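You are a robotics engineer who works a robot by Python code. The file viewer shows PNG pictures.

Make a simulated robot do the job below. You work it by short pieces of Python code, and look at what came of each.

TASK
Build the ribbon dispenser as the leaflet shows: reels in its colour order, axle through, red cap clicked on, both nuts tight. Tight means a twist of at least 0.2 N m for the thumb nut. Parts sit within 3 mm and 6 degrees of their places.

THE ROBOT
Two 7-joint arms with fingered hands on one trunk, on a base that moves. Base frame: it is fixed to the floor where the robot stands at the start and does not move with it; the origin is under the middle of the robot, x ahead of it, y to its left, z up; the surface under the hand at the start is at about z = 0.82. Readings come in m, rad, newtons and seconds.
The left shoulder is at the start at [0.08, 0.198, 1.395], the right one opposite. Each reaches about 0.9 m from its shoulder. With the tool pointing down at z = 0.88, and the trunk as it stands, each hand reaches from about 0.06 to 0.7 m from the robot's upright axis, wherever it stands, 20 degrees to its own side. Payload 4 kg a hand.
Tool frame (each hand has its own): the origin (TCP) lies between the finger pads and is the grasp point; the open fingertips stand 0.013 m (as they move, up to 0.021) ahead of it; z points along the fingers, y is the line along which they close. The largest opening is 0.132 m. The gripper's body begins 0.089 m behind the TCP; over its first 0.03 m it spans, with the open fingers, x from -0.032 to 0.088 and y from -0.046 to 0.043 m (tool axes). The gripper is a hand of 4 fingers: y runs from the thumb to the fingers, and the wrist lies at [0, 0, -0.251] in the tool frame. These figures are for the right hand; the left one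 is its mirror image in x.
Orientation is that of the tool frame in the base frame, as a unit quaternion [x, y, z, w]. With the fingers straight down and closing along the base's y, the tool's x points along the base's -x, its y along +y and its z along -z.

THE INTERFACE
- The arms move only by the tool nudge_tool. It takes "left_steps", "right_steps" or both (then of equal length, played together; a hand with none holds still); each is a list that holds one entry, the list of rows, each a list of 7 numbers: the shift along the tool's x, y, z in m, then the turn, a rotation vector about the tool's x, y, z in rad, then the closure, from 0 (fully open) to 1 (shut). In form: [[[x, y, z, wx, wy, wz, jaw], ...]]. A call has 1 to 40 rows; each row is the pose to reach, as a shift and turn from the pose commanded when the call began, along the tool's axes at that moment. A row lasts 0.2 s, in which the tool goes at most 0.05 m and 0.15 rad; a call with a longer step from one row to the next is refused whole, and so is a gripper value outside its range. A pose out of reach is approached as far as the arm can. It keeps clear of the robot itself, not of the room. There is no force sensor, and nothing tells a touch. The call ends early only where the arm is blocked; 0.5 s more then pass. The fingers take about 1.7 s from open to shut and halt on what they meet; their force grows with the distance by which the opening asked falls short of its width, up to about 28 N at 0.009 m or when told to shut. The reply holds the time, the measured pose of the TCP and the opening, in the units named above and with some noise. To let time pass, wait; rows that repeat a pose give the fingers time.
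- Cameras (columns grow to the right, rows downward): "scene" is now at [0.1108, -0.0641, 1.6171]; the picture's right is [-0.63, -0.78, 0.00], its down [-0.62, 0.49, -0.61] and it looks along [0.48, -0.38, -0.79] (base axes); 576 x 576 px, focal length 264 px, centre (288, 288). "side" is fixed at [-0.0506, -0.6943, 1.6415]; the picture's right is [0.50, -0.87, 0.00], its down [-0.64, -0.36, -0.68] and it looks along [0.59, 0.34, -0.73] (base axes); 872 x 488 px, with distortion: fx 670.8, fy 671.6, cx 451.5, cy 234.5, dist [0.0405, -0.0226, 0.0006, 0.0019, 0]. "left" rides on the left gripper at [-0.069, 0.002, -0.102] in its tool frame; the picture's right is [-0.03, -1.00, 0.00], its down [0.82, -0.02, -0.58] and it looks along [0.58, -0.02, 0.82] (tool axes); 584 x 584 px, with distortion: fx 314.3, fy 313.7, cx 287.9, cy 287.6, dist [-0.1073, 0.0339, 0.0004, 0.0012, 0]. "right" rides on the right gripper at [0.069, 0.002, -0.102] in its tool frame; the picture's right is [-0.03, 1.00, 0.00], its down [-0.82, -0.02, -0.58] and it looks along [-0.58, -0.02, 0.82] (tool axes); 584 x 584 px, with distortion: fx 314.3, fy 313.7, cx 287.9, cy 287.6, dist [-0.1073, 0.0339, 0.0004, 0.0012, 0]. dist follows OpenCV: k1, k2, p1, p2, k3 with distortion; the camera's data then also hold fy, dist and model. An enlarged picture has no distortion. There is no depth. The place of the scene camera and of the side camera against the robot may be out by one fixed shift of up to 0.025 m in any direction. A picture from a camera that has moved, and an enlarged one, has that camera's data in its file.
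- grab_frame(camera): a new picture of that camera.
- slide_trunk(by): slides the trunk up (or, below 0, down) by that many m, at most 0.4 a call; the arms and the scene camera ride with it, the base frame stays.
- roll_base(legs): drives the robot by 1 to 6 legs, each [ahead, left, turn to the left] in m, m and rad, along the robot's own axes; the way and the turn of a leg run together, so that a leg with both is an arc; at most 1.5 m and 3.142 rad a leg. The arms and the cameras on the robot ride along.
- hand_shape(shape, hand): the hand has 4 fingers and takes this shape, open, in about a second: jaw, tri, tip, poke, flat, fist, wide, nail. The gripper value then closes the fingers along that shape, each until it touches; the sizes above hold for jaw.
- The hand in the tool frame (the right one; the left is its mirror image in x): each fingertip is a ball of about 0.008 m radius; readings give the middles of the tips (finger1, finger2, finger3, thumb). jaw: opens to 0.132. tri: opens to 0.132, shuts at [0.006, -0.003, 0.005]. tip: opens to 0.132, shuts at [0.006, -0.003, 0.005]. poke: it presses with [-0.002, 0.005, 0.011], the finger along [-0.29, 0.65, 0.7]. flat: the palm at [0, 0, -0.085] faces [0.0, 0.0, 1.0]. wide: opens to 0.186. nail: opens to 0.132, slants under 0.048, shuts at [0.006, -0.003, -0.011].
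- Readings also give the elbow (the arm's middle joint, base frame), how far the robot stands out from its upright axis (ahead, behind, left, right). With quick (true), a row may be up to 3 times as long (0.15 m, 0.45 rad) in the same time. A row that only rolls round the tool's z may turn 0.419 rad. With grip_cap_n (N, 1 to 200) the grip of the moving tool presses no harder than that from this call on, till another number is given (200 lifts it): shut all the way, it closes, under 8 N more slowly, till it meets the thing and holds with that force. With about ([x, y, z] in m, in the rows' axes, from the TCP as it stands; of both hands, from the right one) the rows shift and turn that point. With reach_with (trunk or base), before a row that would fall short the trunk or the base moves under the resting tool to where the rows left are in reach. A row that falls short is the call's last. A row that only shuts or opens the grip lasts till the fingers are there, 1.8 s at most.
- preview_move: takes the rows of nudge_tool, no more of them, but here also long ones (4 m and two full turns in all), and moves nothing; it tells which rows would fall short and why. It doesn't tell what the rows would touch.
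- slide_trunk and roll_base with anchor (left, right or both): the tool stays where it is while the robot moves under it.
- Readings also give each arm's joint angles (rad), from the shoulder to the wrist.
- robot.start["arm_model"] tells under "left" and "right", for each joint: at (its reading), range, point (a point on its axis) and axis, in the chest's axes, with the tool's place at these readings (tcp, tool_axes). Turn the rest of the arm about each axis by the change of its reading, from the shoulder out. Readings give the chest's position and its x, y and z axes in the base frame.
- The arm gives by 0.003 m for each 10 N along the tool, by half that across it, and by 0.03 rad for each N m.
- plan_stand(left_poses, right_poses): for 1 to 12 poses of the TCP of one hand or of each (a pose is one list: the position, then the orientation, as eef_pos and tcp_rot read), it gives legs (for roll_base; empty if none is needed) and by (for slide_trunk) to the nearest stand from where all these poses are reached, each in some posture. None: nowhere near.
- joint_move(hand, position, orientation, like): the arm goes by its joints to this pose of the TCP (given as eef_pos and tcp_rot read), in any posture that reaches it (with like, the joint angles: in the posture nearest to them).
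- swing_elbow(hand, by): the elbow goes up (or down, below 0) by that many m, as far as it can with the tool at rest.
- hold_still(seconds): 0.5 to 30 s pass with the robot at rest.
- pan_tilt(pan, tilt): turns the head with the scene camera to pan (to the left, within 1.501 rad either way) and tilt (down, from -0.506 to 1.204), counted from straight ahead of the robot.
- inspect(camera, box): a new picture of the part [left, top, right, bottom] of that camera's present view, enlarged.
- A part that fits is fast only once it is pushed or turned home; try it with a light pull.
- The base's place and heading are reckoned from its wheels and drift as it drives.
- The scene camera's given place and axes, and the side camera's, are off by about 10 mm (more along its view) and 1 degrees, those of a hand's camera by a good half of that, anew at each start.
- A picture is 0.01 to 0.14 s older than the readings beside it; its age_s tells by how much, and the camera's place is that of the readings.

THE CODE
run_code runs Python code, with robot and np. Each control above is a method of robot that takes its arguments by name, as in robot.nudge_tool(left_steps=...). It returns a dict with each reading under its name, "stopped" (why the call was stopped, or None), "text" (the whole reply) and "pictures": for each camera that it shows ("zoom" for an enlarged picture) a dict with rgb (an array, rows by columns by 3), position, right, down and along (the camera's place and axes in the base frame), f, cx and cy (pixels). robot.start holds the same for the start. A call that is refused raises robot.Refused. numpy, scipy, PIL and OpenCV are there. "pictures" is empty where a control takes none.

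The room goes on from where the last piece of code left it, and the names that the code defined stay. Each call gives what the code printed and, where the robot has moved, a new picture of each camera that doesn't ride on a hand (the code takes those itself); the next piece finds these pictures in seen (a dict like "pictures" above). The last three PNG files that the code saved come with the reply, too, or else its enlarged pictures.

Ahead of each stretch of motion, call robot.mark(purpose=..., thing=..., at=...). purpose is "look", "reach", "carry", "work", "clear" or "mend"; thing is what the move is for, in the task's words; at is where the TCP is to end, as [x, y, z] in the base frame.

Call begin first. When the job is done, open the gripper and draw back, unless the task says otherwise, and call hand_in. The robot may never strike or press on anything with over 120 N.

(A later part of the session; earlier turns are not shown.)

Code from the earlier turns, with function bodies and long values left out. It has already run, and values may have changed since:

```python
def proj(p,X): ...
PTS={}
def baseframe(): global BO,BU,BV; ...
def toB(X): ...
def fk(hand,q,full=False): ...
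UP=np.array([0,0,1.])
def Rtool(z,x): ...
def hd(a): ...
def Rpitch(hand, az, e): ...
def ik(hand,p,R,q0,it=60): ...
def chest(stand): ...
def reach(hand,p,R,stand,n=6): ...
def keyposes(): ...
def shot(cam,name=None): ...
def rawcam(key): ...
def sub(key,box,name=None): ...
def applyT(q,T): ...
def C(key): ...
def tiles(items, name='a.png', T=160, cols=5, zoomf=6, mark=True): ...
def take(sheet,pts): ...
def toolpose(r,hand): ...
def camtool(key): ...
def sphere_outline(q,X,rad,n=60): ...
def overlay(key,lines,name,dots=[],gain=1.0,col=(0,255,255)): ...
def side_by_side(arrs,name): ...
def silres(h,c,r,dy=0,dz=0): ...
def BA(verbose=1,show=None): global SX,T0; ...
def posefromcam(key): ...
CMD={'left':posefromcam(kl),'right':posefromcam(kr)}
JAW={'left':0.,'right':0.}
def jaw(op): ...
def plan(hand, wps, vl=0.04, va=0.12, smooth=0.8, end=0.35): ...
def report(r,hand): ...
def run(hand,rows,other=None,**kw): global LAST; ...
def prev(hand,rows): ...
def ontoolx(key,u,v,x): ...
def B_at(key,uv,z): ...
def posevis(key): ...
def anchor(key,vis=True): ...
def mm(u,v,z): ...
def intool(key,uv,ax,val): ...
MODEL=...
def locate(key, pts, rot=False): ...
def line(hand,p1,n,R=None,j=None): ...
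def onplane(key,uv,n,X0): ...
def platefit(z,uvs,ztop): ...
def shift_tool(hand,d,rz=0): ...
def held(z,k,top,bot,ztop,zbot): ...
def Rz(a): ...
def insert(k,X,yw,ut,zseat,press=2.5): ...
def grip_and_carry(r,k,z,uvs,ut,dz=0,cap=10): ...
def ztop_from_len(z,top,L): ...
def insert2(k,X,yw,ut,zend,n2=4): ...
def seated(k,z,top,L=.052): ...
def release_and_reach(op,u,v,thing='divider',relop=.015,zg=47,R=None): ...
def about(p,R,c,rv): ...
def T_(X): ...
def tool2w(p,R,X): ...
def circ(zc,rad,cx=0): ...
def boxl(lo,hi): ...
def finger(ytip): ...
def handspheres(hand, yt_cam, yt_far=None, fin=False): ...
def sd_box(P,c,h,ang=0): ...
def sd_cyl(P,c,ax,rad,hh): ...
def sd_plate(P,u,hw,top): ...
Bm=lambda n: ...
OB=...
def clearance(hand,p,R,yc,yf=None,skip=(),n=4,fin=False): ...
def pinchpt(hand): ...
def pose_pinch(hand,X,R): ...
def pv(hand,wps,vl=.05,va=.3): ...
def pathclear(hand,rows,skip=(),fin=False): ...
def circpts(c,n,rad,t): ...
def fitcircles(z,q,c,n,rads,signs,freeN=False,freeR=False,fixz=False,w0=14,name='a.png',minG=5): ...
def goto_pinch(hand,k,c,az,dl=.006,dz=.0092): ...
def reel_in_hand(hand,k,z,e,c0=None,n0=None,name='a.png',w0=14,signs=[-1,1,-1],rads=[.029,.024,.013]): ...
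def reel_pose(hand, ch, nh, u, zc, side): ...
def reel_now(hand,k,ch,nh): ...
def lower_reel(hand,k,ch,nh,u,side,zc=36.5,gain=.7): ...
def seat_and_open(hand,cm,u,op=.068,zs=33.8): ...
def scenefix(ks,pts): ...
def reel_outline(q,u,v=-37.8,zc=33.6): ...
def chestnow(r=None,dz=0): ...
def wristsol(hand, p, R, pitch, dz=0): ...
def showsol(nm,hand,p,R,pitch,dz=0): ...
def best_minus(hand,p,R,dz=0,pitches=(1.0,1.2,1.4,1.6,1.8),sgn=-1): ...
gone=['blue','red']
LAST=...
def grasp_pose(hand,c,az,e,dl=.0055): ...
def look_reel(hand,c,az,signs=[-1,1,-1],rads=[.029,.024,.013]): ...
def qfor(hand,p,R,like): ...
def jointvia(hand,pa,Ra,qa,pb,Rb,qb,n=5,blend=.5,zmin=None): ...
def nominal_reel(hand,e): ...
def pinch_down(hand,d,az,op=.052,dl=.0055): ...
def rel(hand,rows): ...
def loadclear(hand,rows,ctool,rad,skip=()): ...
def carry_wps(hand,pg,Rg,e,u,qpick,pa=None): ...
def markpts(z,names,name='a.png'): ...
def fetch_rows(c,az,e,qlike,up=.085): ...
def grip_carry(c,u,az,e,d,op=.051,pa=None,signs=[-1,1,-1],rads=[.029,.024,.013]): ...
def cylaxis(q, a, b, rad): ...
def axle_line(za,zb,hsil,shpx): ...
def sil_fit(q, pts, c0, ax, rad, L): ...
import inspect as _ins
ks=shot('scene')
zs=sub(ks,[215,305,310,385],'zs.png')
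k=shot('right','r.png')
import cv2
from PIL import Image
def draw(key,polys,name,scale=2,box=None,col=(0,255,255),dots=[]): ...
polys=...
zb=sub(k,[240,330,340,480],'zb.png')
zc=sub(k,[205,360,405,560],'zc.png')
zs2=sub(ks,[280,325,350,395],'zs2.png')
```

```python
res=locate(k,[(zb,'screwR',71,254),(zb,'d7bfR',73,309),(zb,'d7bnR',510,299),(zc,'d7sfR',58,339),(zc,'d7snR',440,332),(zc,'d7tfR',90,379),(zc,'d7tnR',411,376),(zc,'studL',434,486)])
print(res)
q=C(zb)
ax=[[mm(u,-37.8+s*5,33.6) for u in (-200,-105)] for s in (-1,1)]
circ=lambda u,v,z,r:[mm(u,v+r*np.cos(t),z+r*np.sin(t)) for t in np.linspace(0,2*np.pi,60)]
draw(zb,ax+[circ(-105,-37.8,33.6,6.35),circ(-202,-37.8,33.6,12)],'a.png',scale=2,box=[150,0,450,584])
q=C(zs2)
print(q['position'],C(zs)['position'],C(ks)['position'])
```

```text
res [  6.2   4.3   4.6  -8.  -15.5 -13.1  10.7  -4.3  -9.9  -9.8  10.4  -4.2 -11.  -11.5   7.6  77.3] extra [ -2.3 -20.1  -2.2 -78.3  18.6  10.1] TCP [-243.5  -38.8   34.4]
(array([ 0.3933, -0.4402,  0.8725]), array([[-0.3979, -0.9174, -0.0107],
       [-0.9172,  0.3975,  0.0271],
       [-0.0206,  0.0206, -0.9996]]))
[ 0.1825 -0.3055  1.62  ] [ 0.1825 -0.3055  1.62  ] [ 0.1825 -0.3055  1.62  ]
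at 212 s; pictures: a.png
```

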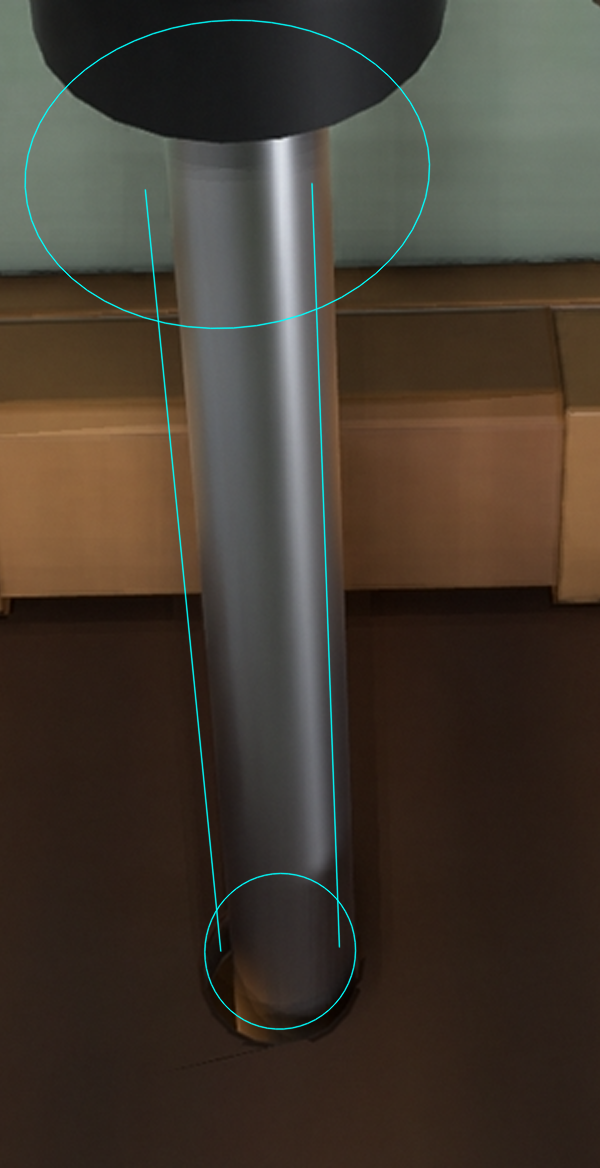

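```python
k=shot('right'); zb=sub(k,[240,330,340,480]); zc=sub(k,[205,360,405,560])
MODEL['studLb']=(112.2,-103.9,0); MODEL['studRb']=(-112.2,-103.9,0)
res=locate(k,[(zb,'screwR',71,254),(zb,'d7bfR',73,309),(zb,'d7bnR',510,299),(zc,'d7sfR',58,339),(zc,'d7snR',440,332),(zc,'d7tfR',90,379),(zc,'d7tnR',411,376),(zc,'studLb',434,488),(zc,'cFL',480,502),(zb,'cBR',0,215)])
print(res)
draw(zb,ax+[circ(-105,-37.8,33.6,6.35),circ(-202,-37.8,33.6,12)],'a.png',scale=2,box=[150,0,450,584])
draw(zc,[],'b.png',scale=2,dots=[mm(*MODEL[n]) for n in ['screwR','d7bfR','d7bnR','d7sfR','d7snR','d7tfR','d7tnR','studLb','cFL','cBR','studRb']])
```

```text
res [ 3.4  1.6  1.3 -3.2 -1.8 -2.4 -0.6  0.4  1.6  1.4 -0.8  2.4 -1.8  0.8  1.  -2.6 -1.3  1.3 -1.4 -0. ] extra [-0.  -0.5 -1.2  2.3 -0.1  0.1] TCP [-234.1  -38.6   39.2]
(array([ 0.3971, -0.4316,  0.8773]), array([[-0.399 , -0.9166, -0.0258],
       [-0.9149,  0.3998, -0.0548],
       [ 0.0606,  0.0018, -0.9982]]))
at 212 s; pictures: a.png, b.png
```

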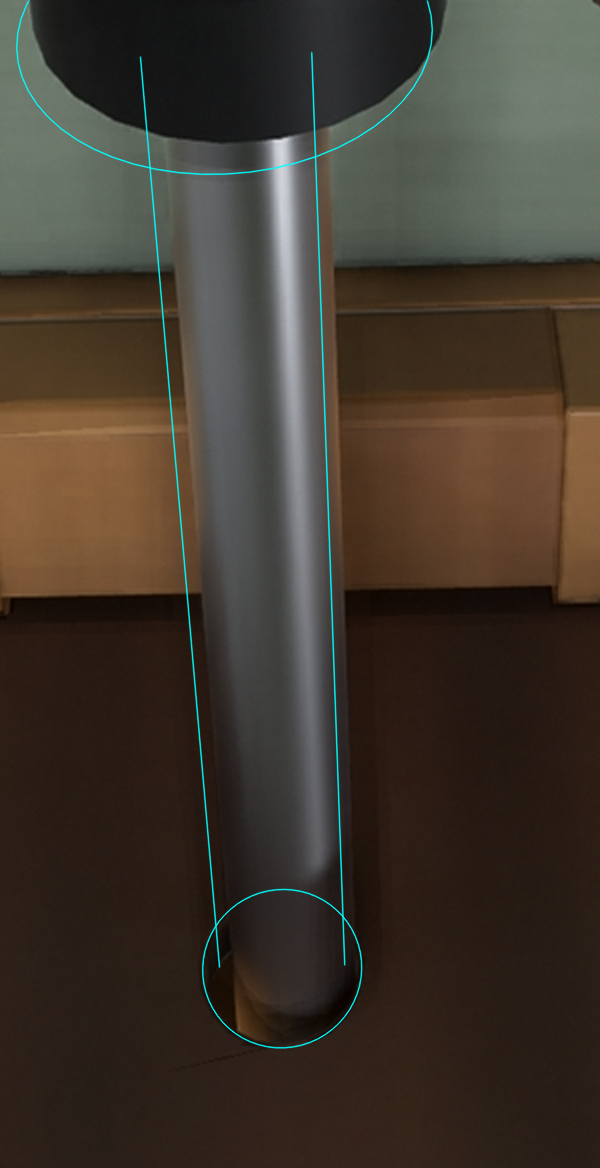

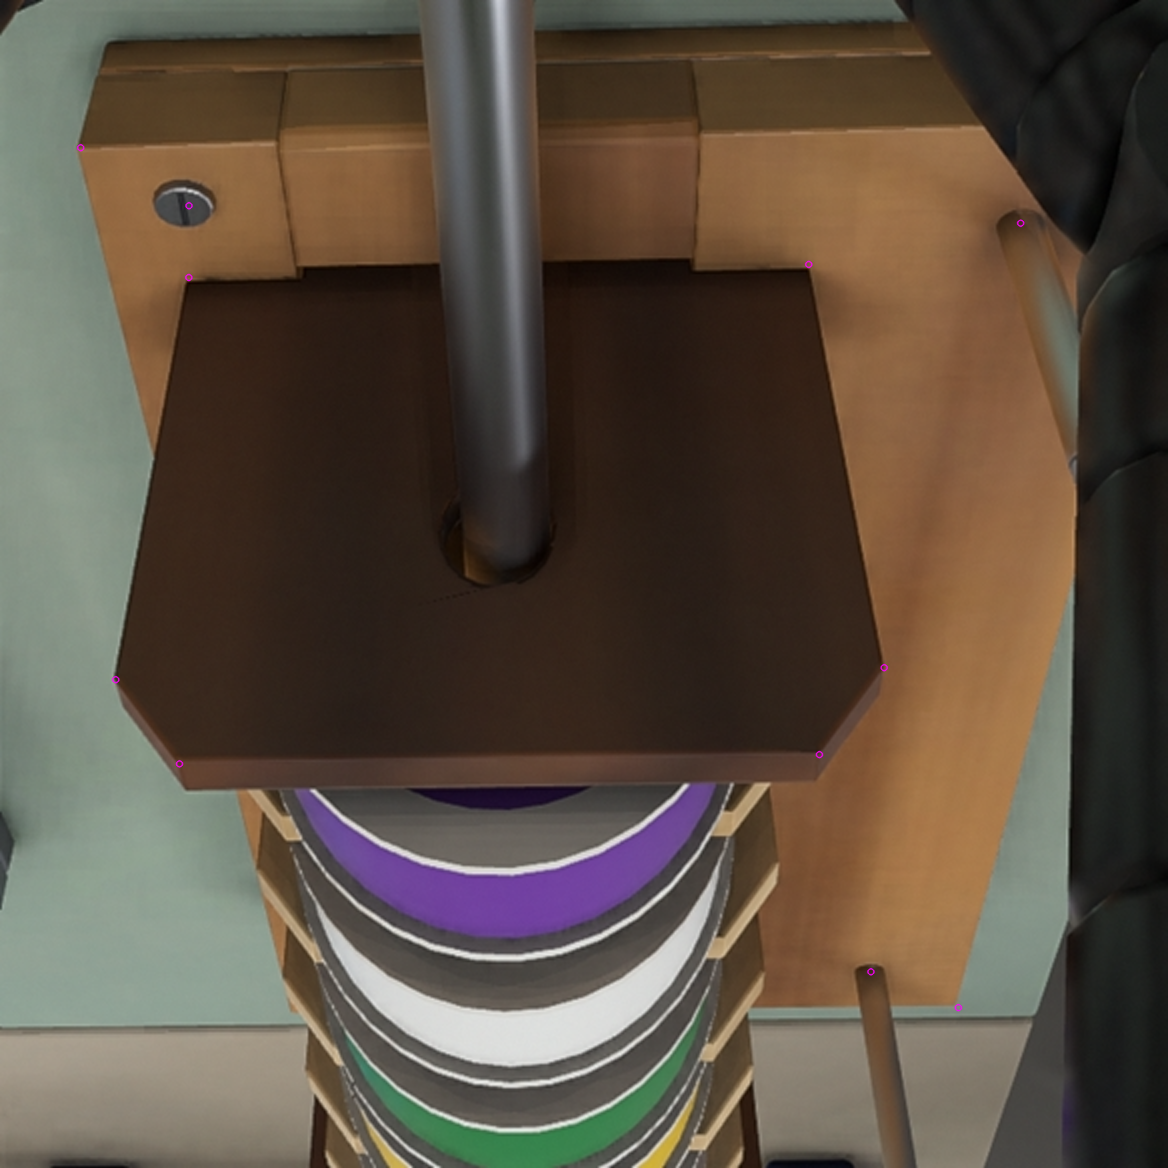

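```python
p0,R0=CMD['right']
robot.mark(purpose='work',thing='axle',at=(p0+BU*0.05+BV*0.0008).tolist())
rows=[(p0+BU*d/1000+BV*0.0008,R0,JAW['right']) for d in (2,7,13,20,27,34,41,47,50)]
r=run('right',rows)
ks=shot('scene'); zs=sub(ks,[215,305,310,385],'zs.png')
k=shot('right','r.png'); zc=sub(k,[190,330,390,530],'zc.png')
```

```text
t=214.3 right stop=None B=[-183.9  -36.7   40.1] err(uvz)=[-1.1  0.6  1.8] rot=[-0.  2. -2.] gap=0.0157 q=[-0.415, -0.572, 0.866, 1.494, 0.81, -2.311, -1.478]
at 214 s; pictures: scene, side, zs.png, r.png, zc.png
```

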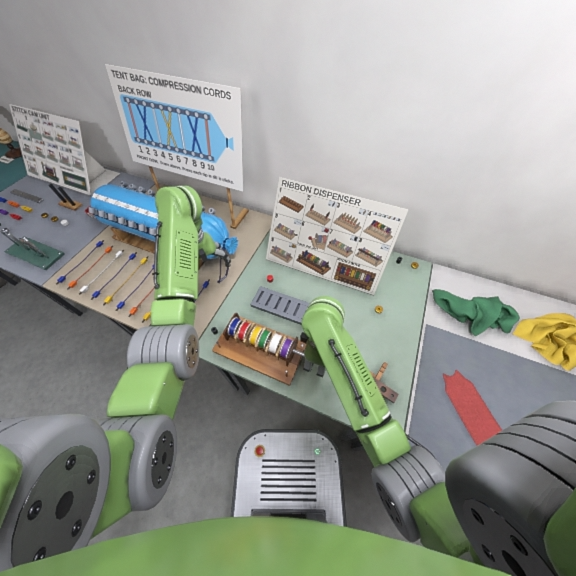

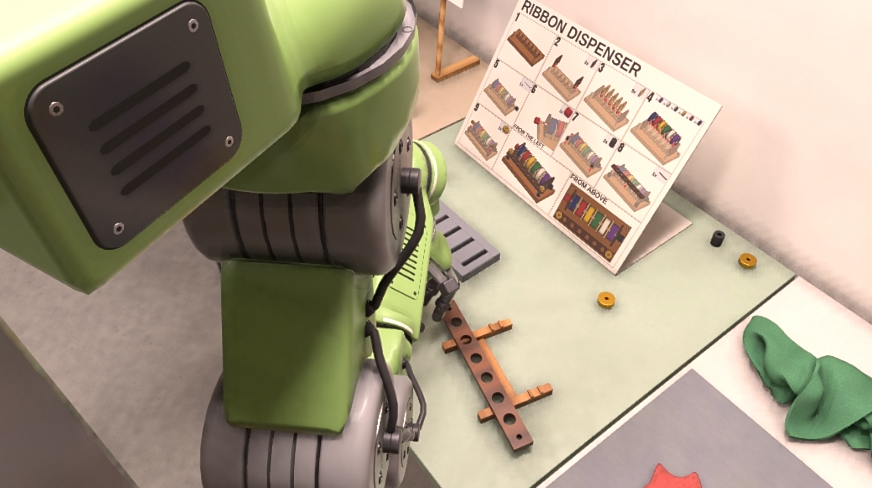

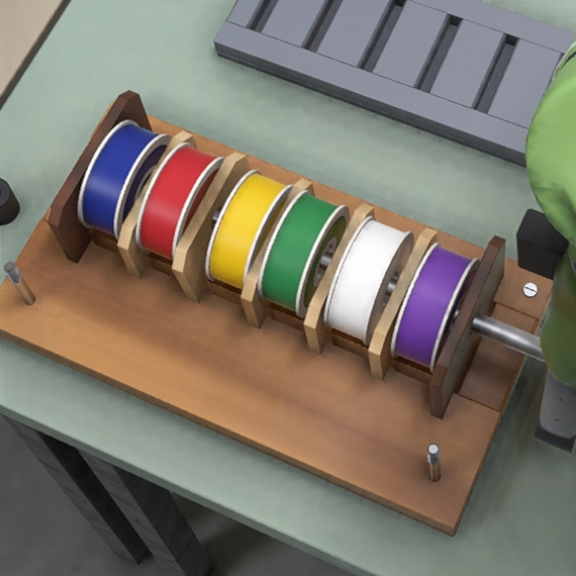

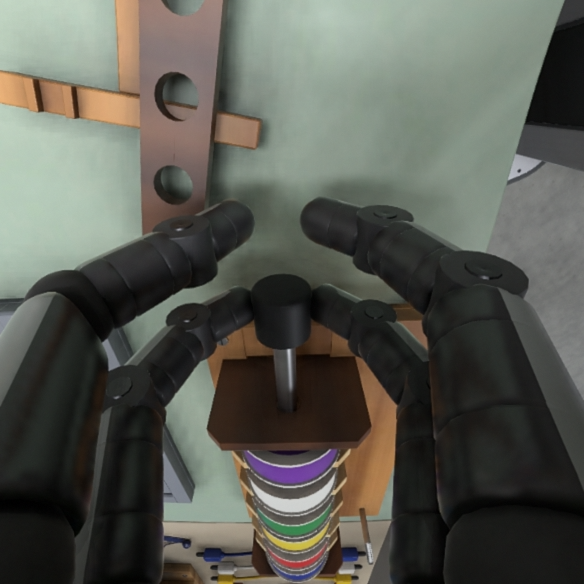

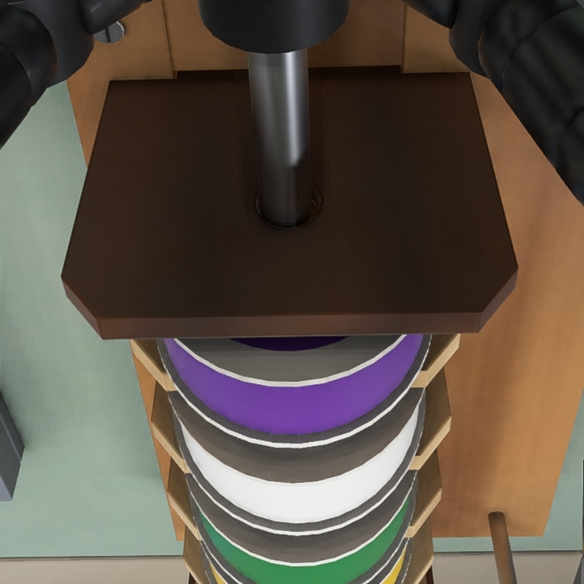

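```python
scenefix(ks,[(zs,PTS['studL'],11,267),(zs,PTS['studR'],433,449),(zs,PTS['screwR'],530,290),(zs,PTS['cBR'],555,277)])
def plate_outline(i):
    u=102-34*(i-1); hw,top=(40,56.6) if i in (1,7) else (34,48)
    out=[]
    for s in (-3,3):
        out.append([mm(u+s,-37.8+a,b) for a,b in [(-hw,0),(-hw,top-8),(-hw+8,top),(hw-8,top),(hw,top-8)]])
    return out
def chk(zs,name='a.png',box=[30,70,550,440]):
    polys=[]
    for u in [85,51,17,-17,-51,-85]: polys+=reel_outline(C(zs),u)
    for i in range(1,8): polys+=plate_outline(i)
    draw(zs,polys,name,scale=2,box=box)
chk(zs)
kl=shot('left'); zl=sub(kl,[210,300,380,490],'zl.png')
```

```text
res [-1.1 -0.3  0.7 -0.1 -0.3 -0.   0.7  0.3]
at 214 s; pictures: a.png, zl.png
```

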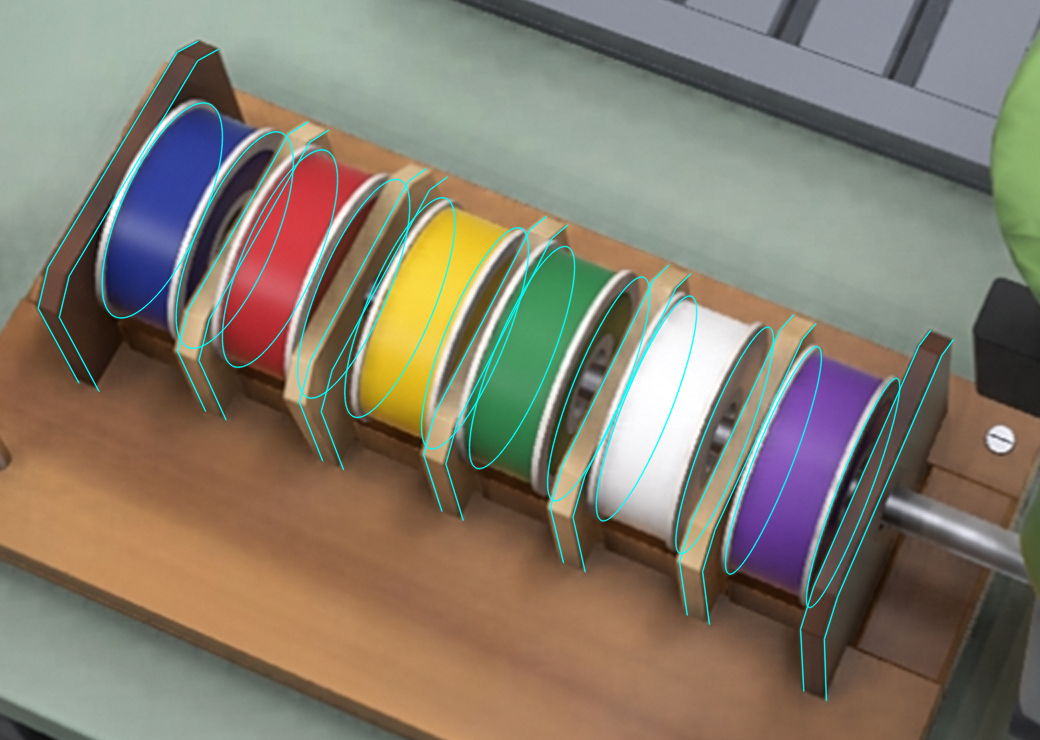

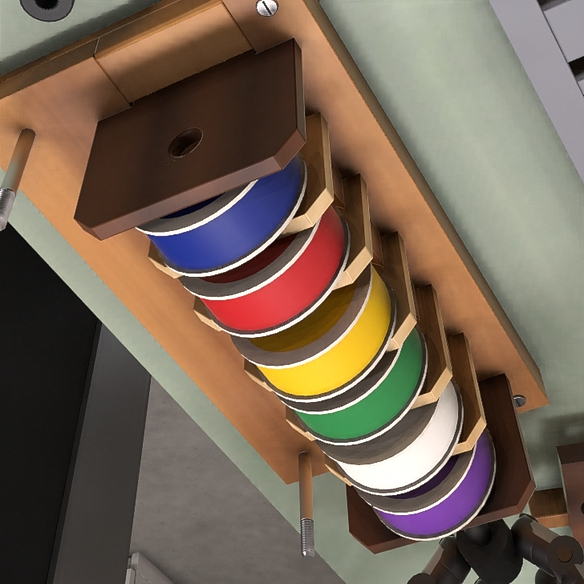

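```python
res=locate(k,[(zc,'d7bfR',108,80),(zc,'d7bnR',469,72),(zc,'d7sfR',62,277),(zc,'d7snR',517,267),(zc,'d7tfR',100,316),(zc,'d7tnR',482,312),(zc,'studLb',499,517),(zc,'cFL',545,535),(zc,'screwR',110,31)])
pv_,Rv_=res
print('head',toB(pv_+Rv_@np.array([-0.0187,0,0.0044]))*1000, 'cmd',toB(CMD['right'][0])*1000)
draw(zc,[[mm(u,-37.8+s*5,33.6) for u in (-150,-105)] for s in (-1,1)]+[circ(-105,-37.8,33.6,6.35),circ(-153,-37.8,33.6,12)],'a.png',scale=2,box=[150,0,450,300])
```

```text
res [ 3.5 -1.5 -0.7 -3.  -0.   0.1  1.2  0.5 -1.7  3.9 -1.2  0.3 -1.7 -2.7  0.1  0.8  0.3 -1. ] extra [-0.7 -1.4 -2.7  3.4 -1.   0.1] TCP [-185.5  -37.7   40.8]
head [-167.0688  -37.447    35.3012] cmd [-182.7876  -37.2459   38.3134]
at 214 s; pictures: a.png
```

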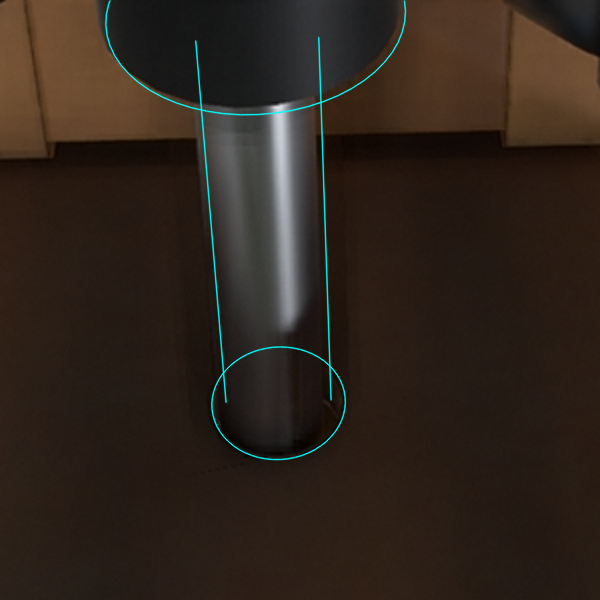

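```python
p0,R0=CMD['right']
robot.mark(purpose='work',thing='axle',at=(p0+BU*0.046-UP*0.003).tolist())
rows=[(p0+BU*d/1000-BV*0.0003-UP*h/1000,R0,JAW['right']) for d,h in ((0,1.5),(1,2.9),(5,3),(11,3),(18,3),(25,3),(31,3),(37,3),(42,3),(45,3))]
r=run('right',rows)
ks=shot('scene'); zs=sub(ks,[215,305,310,385],'zs.png')
scenefix(ks,[(zs,PTS['studL'],11,267),(zs,PTS['studR'],433,449),(zs,PTS['screwL'],0,0)][:2]) if False else None
kl=shot('left'); zl=sub(kl,[210,300,380,490],'zl.png')
k=shot('right'); zc=sub(k,[170,230,410,470],'zc.png')
```

```text
t=216.8 right stop=None B=[-139.6  -38.3   36. ] err(uvz)=[-1.9 -0.8  0.7] rot=[ 2.  6. -3.] gap=0.0161 q=[-0.51, -0.457, 0.862, 1.372, 0.803, -2.293, -1.395]
at 217 s; pictures: scene, side, zs.png, zl.png, zc.png
```

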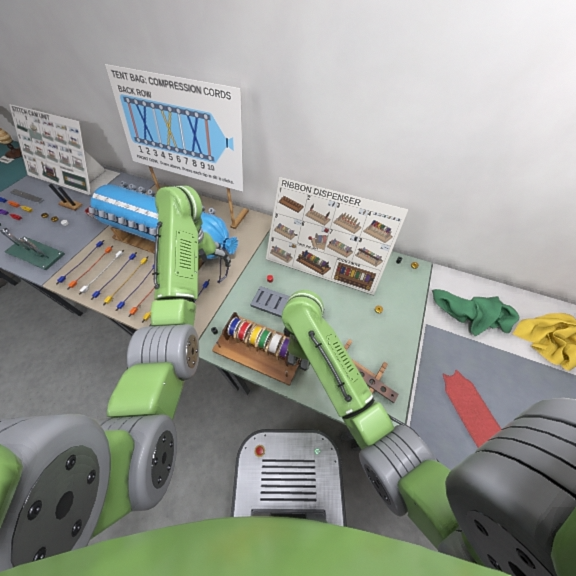

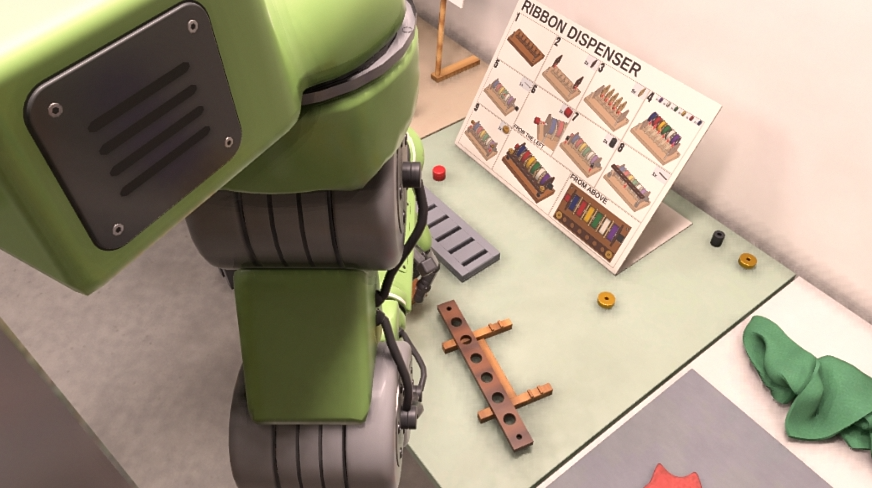

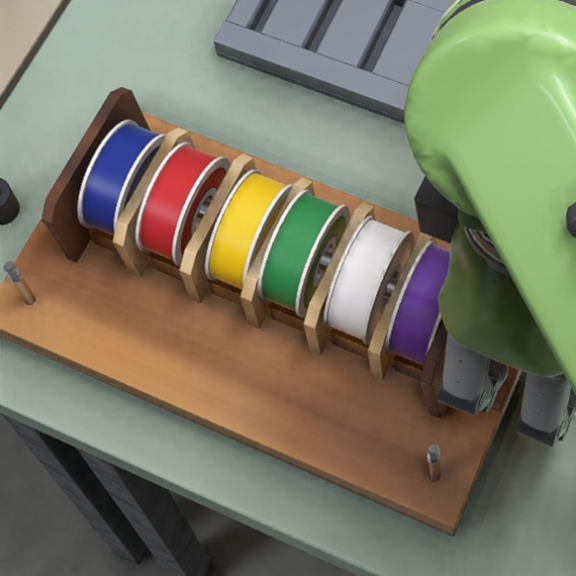

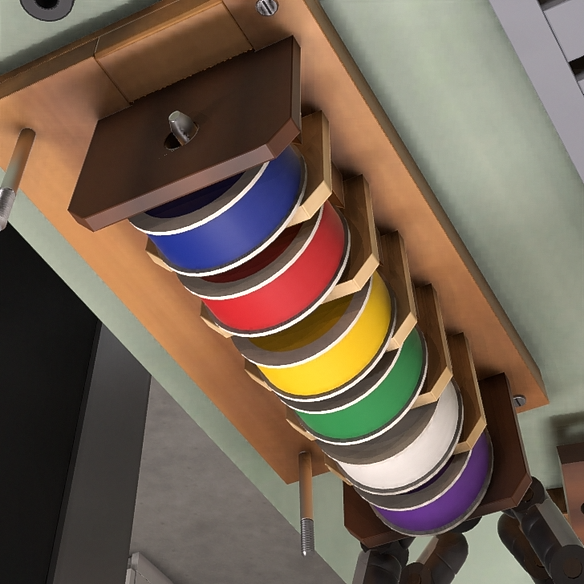

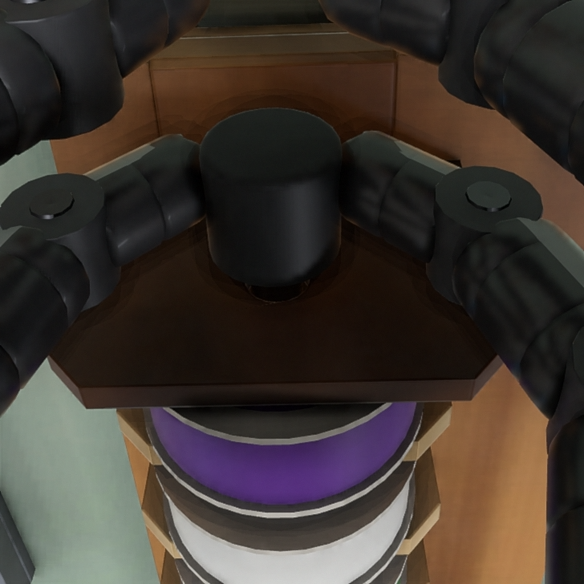

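```python
zs=sub(ks,[215,305,310,385])
scenefix(ks,[(zs,PTS['studL'],11,267),(zs,PTS['studR'],433,450),(zs,PTS['cFR'],454,531)])
chk(zs)
kl=shot('left'); zl=sub(kl,[210,300,380,490]); zl2=sub(kl,[170,270,310,390],'zl2.png')
```

```text
res [-1.   0.2  0.9  0.3 -0.  -0.6]
at 217 s; pictures: a.png, zl2.png
```

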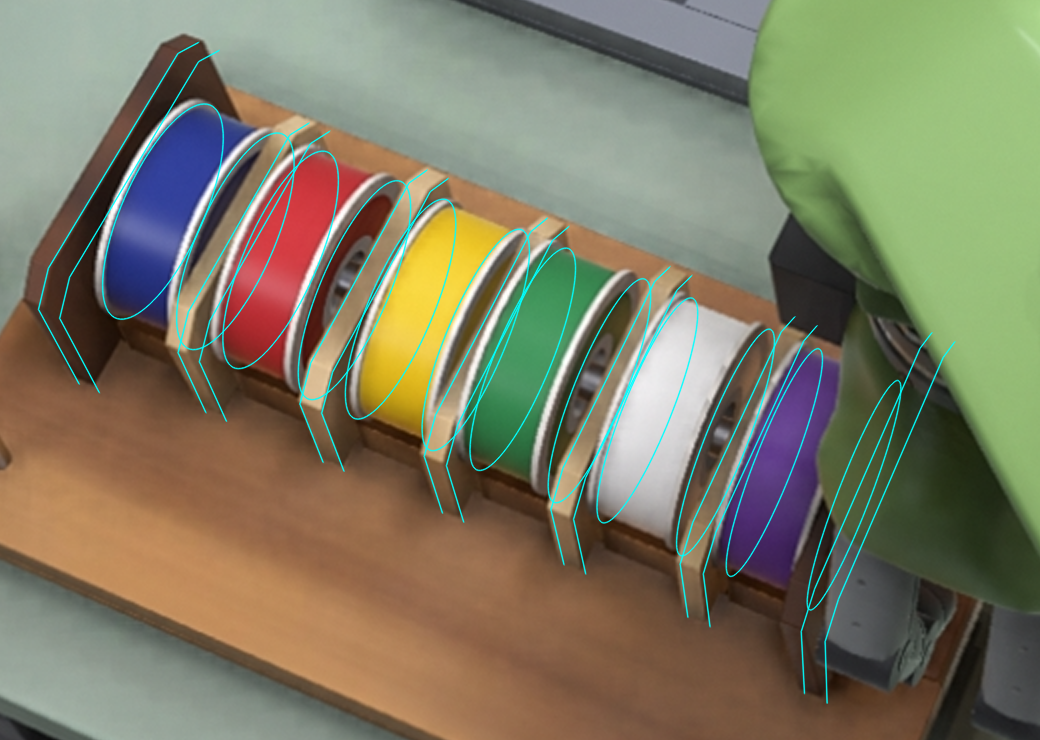

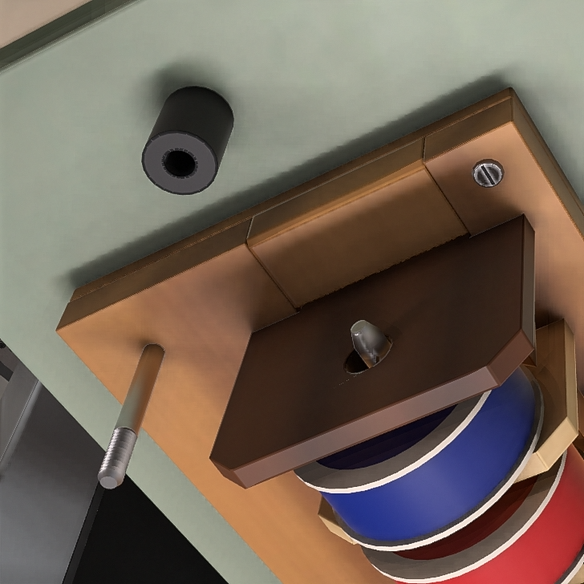

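```python
p0,R0=CMD['right']
robot.mark(purpose='work',thing='axle',at=(p0+BU*0.0055).tolist())
rows=[(p0+BU*d/1000+UP*h/1000,R0,JAW['right']) for d,h in ((2,0.2),(4.2,0.4),(5.5,0.5))]
r=run('right',rows)
kl=shot('left'); zl=sub(kl,[210,300,380,490],'zl.png'); zl2=sub(kl,[170,270,310,390],'zl2.png')
k=shot('right'); zc=sub(k,[170,230,410,470],'zc.png')
```

```text
t=217.9 right stop=None B=[-133.3  -38.2   37.3] err(uvz)=[-1.  -0.6  1.5] rot=[ 3.  5. -3.] gap=0.0157 q=[-0.517, -0.442, 0.862, 1.354, 0.805, -2.295, -1.384]
at 218 s; pictures: scene, side, zl.png, zl2.png, zc.png
```

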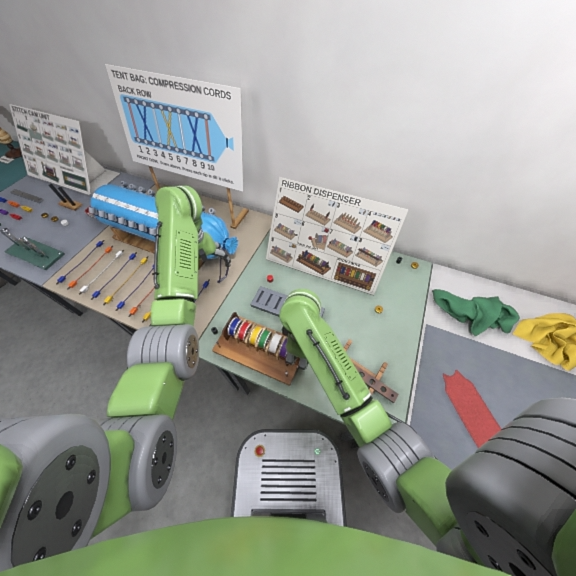

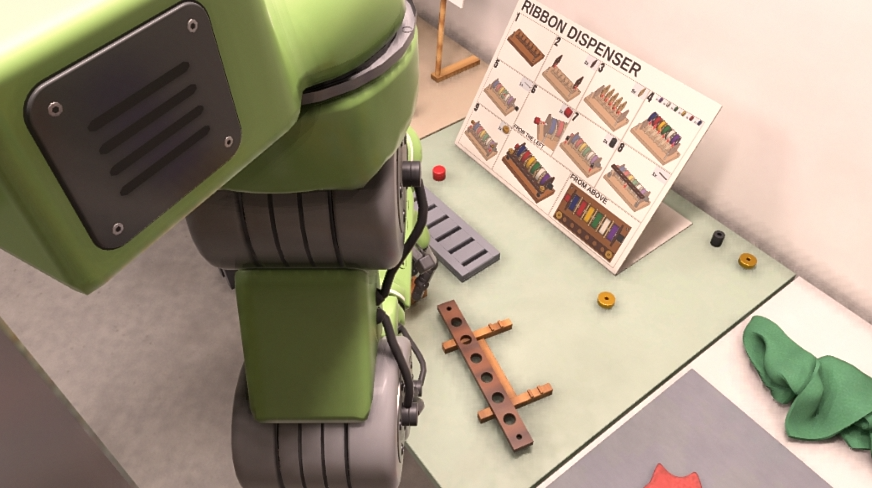

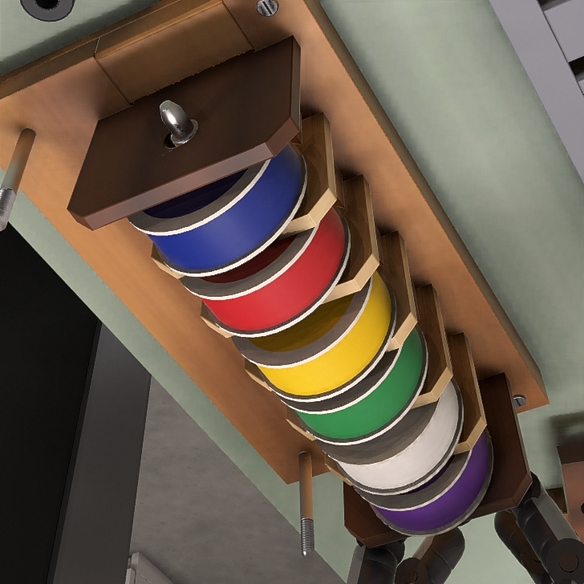

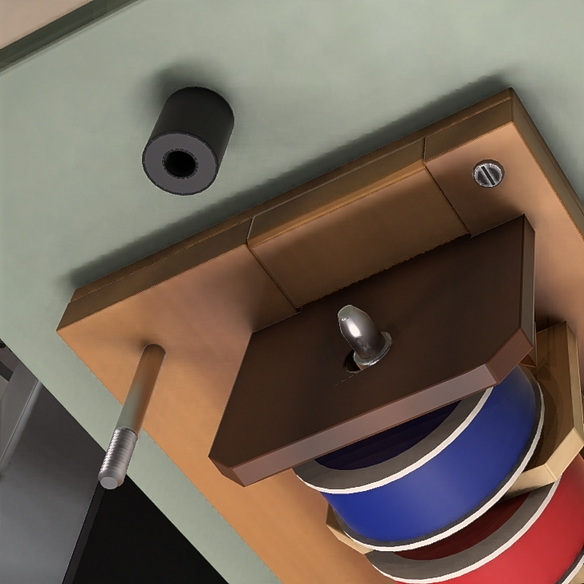

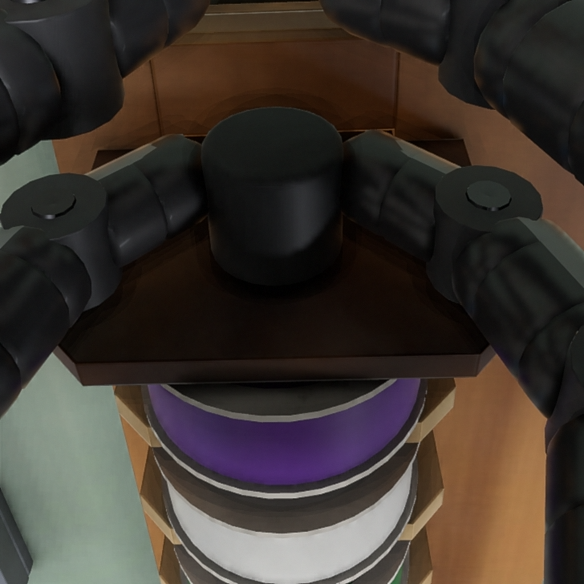

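```python
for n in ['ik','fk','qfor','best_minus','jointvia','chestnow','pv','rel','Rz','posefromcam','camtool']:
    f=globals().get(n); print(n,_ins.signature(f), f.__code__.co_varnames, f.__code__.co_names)
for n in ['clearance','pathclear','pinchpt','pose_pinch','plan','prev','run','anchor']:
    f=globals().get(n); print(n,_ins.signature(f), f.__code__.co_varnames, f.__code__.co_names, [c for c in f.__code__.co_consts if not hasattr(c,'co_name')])
print(type(OB), (list(OB.keys()) if isinstance(OB,dict) else OB[:3]), gone)
print(pinchpt('left'),pinchpt('right'))
print(LAST.keys() if isinstance(LAST,dict) else type(LAST))
```

```text
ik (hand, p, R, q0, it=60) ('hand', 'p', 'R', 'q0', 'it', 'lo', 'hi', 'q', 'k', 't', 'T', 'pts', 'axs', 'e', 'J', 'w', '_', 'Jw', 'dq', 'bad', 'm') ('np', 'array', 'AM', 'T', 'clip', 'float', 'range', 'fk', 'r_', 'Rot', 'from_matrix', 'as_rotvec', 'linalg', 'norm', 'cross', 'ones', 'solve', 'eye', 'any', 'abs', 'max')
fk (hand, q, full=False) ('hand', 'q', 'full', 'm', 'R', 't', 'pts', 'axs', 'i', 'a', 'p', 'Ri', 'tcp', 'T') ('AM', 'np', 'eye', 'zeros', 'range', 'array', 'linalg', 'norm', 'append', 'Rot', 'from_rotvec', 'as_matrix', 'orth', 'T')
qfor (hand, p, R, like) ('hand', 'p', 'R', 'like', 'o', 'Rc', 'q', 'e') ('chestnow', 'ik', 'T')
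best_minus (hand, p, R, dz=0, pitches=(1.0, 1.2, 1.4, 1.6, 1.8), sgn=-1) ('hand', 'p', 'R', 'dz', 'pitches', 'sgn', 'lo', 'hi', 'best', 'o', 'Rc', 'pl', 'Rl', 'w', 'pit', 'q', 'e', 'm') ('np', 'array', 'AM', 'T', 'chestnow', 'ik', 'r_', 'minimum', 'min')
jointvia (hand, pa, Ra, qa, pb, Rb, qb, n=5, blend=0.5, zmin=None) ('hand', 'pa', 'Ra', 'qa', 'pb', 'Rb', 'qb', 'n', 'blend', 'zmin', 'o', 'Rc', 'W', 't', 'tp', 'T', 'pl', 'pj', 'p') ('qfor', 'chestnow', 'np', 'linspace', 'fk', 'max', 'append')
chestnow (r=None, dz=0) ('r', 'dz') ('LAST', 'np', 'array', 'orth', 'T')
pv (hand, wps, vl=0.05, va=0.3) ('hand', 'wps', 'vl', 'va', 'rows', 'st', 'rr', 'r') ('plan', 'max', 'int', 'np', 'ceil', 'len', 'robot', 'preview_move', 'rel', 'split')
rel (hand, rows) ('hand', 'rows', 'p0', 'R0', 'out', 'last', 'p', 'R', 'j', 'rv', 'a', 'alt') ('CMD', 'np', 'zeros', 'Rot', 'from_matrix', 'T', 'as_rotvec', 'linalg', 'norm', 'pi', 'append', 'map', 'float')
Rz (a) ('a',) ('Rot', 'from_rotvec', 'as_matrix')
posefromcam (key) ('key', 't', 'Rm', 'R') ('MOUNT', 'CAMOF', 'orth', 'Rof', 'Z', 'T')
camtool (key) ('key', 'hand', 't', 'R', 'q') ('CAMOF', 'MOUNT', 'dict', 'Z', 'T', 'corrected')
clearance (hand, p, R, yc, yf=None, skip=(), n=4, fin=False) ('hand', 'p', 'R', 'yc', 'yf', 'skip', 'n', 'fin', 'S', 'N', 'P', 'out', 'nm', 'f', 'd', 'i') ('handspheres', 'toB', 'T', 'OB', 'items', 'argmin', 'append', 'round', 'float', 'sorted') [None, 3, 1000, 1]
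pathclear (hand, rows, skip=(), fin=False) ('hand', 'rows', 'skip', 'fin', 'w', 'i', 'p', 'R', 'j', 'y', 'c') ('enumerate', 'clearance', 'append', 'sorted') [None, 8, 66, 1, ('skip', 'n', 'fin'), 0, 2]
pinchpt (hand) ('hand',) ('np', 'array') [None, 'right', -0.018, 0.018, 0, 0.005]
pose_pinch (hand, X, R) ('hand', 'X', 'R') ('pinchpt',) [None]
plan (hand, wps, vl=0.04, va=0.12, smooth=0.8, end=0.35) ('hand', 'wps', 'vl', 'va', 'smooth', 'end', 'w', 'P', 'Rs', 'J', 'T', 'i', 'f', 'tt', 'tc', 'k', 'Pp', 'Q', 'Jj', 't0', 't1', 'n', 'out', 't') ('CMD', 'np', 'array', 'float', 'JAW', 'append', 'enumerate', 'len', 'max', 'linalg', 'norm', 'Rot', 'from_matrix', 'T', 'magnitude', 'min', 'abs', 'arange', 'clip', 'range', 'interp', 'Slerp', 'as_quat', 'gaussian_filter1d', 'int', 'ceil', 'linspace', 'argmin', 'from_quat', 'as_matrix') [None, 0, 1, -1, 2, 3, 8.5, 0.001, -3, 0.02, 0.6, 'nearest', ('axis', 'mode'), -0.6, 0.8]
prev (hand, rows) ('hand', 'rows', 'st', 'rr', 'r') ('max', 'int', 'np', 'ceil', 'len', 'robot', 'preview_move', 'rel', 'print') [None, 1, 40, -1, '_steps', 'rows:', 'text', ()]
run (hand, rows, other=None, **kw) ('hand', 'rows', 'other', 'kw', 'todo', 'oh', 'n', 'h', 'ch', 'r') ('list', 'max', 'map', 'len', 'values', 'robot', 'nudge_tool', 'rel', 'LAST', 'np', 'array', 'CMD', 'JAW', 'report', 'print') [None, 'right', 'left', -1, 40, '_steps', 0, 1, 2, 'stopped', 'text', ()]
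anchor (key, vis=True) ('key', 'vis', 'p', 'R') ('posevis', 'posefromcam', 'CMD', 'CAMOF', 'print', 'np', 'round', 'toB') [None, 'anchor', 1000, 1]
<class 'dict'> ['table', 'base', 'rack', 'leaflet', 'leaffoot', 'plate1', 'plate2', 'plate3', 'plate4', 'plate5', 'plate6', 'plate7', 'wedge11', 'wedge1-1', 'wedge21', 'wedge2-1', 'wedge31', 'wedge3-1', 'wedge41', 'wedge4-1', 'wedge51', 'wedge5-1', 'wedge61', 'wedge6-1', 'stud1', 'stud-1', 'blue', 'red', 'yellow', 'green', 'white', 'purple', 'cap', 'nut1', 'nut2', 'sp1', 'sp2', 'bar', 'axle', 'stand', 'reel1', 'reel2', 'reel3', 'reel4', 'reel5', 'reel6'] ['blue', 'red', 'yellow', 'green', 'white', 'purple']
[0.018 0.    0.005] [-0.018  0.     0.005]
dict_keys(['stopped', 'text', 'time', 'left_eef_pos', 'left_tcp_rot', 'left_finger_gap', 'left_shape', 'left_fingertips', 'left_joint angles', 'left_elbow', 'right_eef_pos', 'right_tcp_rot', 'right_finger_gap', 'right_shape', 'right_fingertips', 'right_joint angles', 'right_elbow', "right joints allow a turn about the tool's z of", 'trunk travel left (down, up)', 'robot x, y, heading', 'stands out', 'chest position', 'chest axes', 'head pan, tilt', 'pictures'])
at 218 s; pictures: none, as the robot has not moved
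```

```python
print([ (j['range']) for j in robot.start['arm_model']['left']['joints']] if 'joints' in robot.start['arm_model']['left'] else robot.start['arm_model']['left'].keys())
ql=np.array(LAST['left_joint angles']); qr=np.array(LAST['right_joint angles'])
o,Rc=chestnow()
def jpts(hand,q):
    out=fk(hand,q,True)
    return out
out=jpts('right',qr); print(len(out))
Xc=mm(81.7,193.4,-6)
print('R elbow',toB(np.array(LAST['right_elbow']))*1000,'wrist',toB(CMD['right'][0]+CMD['right'][1]@np.array([0,0,-0.251]))*1000)
for e in (25,35,45,55):
  for az in (-60,-30,0,15,30,45,60,90):
    R=Rpitch('left',az,e); p=pose_pinch('left',Xc,R)
    bp=best_minus('left',p,R,sgn=1); bm=best_minus('left',p,R,sgn=-1)
    w=toB(p+R@np.array([0,0,-0.251]))*1000
    f=lambda b: None if b is None else (round(float(b[0]),2),np.round(b[1],2).tolist())
    print(e,az,'wrist',np.round(w),'+',f(bp),'-',f(bm))
```

```text
dict_keys(['at', 'range', 'point', 'axis', 'slides', 'tcp', 'tool_axes'])
4
R elbow [-362.0552 -225.078   260.3161] wrist [-117.2366  -37.5459  286.3617]
25 -60 wrist [276.  81. 119.] + None - None
25 -30 wrist [194.  -1. 119.] + None - (0.56, [0.1, 0.42, 0.1, 0.63, 1.61, -1.08, 0.09])
25 0 wrist [ 82. -31. 119.] + None - (0.77, [-0.12, 0.03, 0.32, 0.93, 1.09, -0.34, 0.55])
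25 15 wrist [ 24. -23. 119.] + (0.68, [-0.28, -0.06, 0.56, 0.74, 2.18, 0.19, -0.65]) - (0.67, [-0.28, 0.05, 0.24, 1.01, -0.59, -0.25, 2.33])
25 30 wrist [-31.  -1. 119.] + (0.79, [-0.42, 0.08, 0.35, 0.82, 1.74, 0.6, -0.28]) - (0.03, [-0.42, 0.01, 0.6, 0.57, -1.22, -0.58, -2.97])
25 45 wrist [-77.  35. 119.] + (0.61, [-0.53, 0.29, 0.24, 0.65, 1.56, 0.97, -0.12]) - (0.31, [-0.53, 0.25, 0.39, 0.49, -1.11, -0.96, -2.69])
25 60 wrist [-113.   81.  119.] + None - None
25 90 wrist [-143.  193.  119.] + None - None
35 -60 wrist [254.  94. 156.] + None - None
35 -30 wrist [181.  21. 156.] + None - (0.68, [0.06, 0.36, 0.22, 0.71, 1.3, -1.09, 0.4])
35 0 wrist [ 82.  -6. 156.] + None - (0.88, [-0.14, 0.03, 0.43, 0.91, 0.61, -0.55, 1.13])
35 15 wrist [ 30.   1. 156.] + (0.2, [-0.27, -0.11, 0.91, 0.42, 2.66, 0.33, -1.19]) - (0.88, [-0.27, 0.01, 0.45, 0.91, -0.14, -0.5, 2.01])
35 30 wrist [-18.  21. 156.] + (0.7, [-0.39, 0.06, 0.5, 0.77, 2.16, 0.69, -0.73]) - (0.29, [-0.39, 0.15, 0.24, 1.0, -0.56, -0.74, 2.72])
35 45 wrist [-59.  52. 156.] + (0.71, [-0.48, 0.28, 0.26, 0.78, 1.9, 1.0, -0.47]) - (0.01, [-0.48, 0.2, 0.57, 0.46, -0.8, -0.94, -2.99])
35 60 wrist [-91.  94. 156.] + (0.49, [-0.54, 0.6, 0.06, 0.52, 1.73, 1.23, -0.21]) - (0.35, [-0.54, 0.57, 0.17, 0.41, -0.75, -1.21, -2.65])
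35 90 wrist [-118.  193.  156.] + None - None
45 -60 wrist [227. 109. 188.] + None - None
45 -30 wrist [166.  48. 188.] + None - (0.67, [0.0, 0.36, 0.3, 0.7, 1.06, -1.14, 0.65])
45 0 wrist [ 82.  25. 188.] + None - (0.82, [-0.16, 0.13, 0.37, 0.96, 0.48, -0.83, 1.41])
45 15 wrist [ 38.  31. 188.] + (0.07, [-0.26, 0.23, 0.13, 1.15, 2.79, 0.85, -1.61]) - (0.82, [-0.26, 0.12, 0.37, 0.97, 0.07, -0.8, 1.97])
45 30 wrist [ -2.  48. 188.] + (0.47, [-0.35, 0.07, 0.71, 0.57, 2.39, 0.81, -1.0]) - (0.48, [-0.35, 0.19, 0.33, 0.93, -0.24, -0.92, 2.52])
45 45 wrist [-37.  74. 188.] + (0.72, [-0.43, 0.3, 0.32, 0.77, 2.15, 1.09, -0.75]) - (0.03, [-0.43, 0.33, 0.25, 0.83, -0.4, -1.1, 2.97])
45 60 wrist [-64. 109. 188.] + (0.55, [-0.48, 0.55, 0.16, 0.59, 1.97, 1.26, -0.46]) - (0.14, [-0.48, 0.51, 0.38, 0.34, -0.53, -1.19, -2.86])
45 90 wrist [-87. 193. 188.] + None - None
55 -60 wrist [196. 127. 214.] + None - None
55 -30 wrist [148.  79. 214.] + None - (0.69, [-0.06, 0.45, 0.24, 0.73, 0.87, -1.24, 0.87])
55 0 wrist [ 82.  61. 214.] + None - (0.82, [-0.18, 0.24, 0.39, 0.86, 0.44, -1.05, 1.57])
55 15 wrist [ 48.  66. 214.] + (0.1, [-0.25, 0.33, 0.15, 1.05, 2.77, 1.08, -1.72]) - (0.83, [-0.25, 0.23, 0.39, 0.87, 0.19, -1.03, 1.99])
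55 30 wrist [ 16.  79. 214.] + (0.34, [-0.32, 0.38, 0.12, 1.01, 2.53, 1.14, -1.33]) - (0.57, [-0.32, 0.28, 0.36, 0.83, -0.02, -1.1, 2.43])
55 45 wrist [-12. 100. 214.] + (0.54, [-0.38, 0.47, 0.09, 0.91, 2.32, 1.24, -1.0]) - (0.17, [-0.38, 0.4, 0.29, 0.74, -0.16, -1.2, 2.84])
55 60 wrist [-33. 127. 214.] + (0.56, [-0.42, 0.61, 0.1, 0.66, 2.18, 1.32, -0.67]) - (0.0, [-0.42, 0.59, 0.52, 0.04, -0.37, -1.11, -3.0])
55 90 wrist [-50. 193. 214.] + None - None
at 218 s; pictures: none, as the robot has not moved
```

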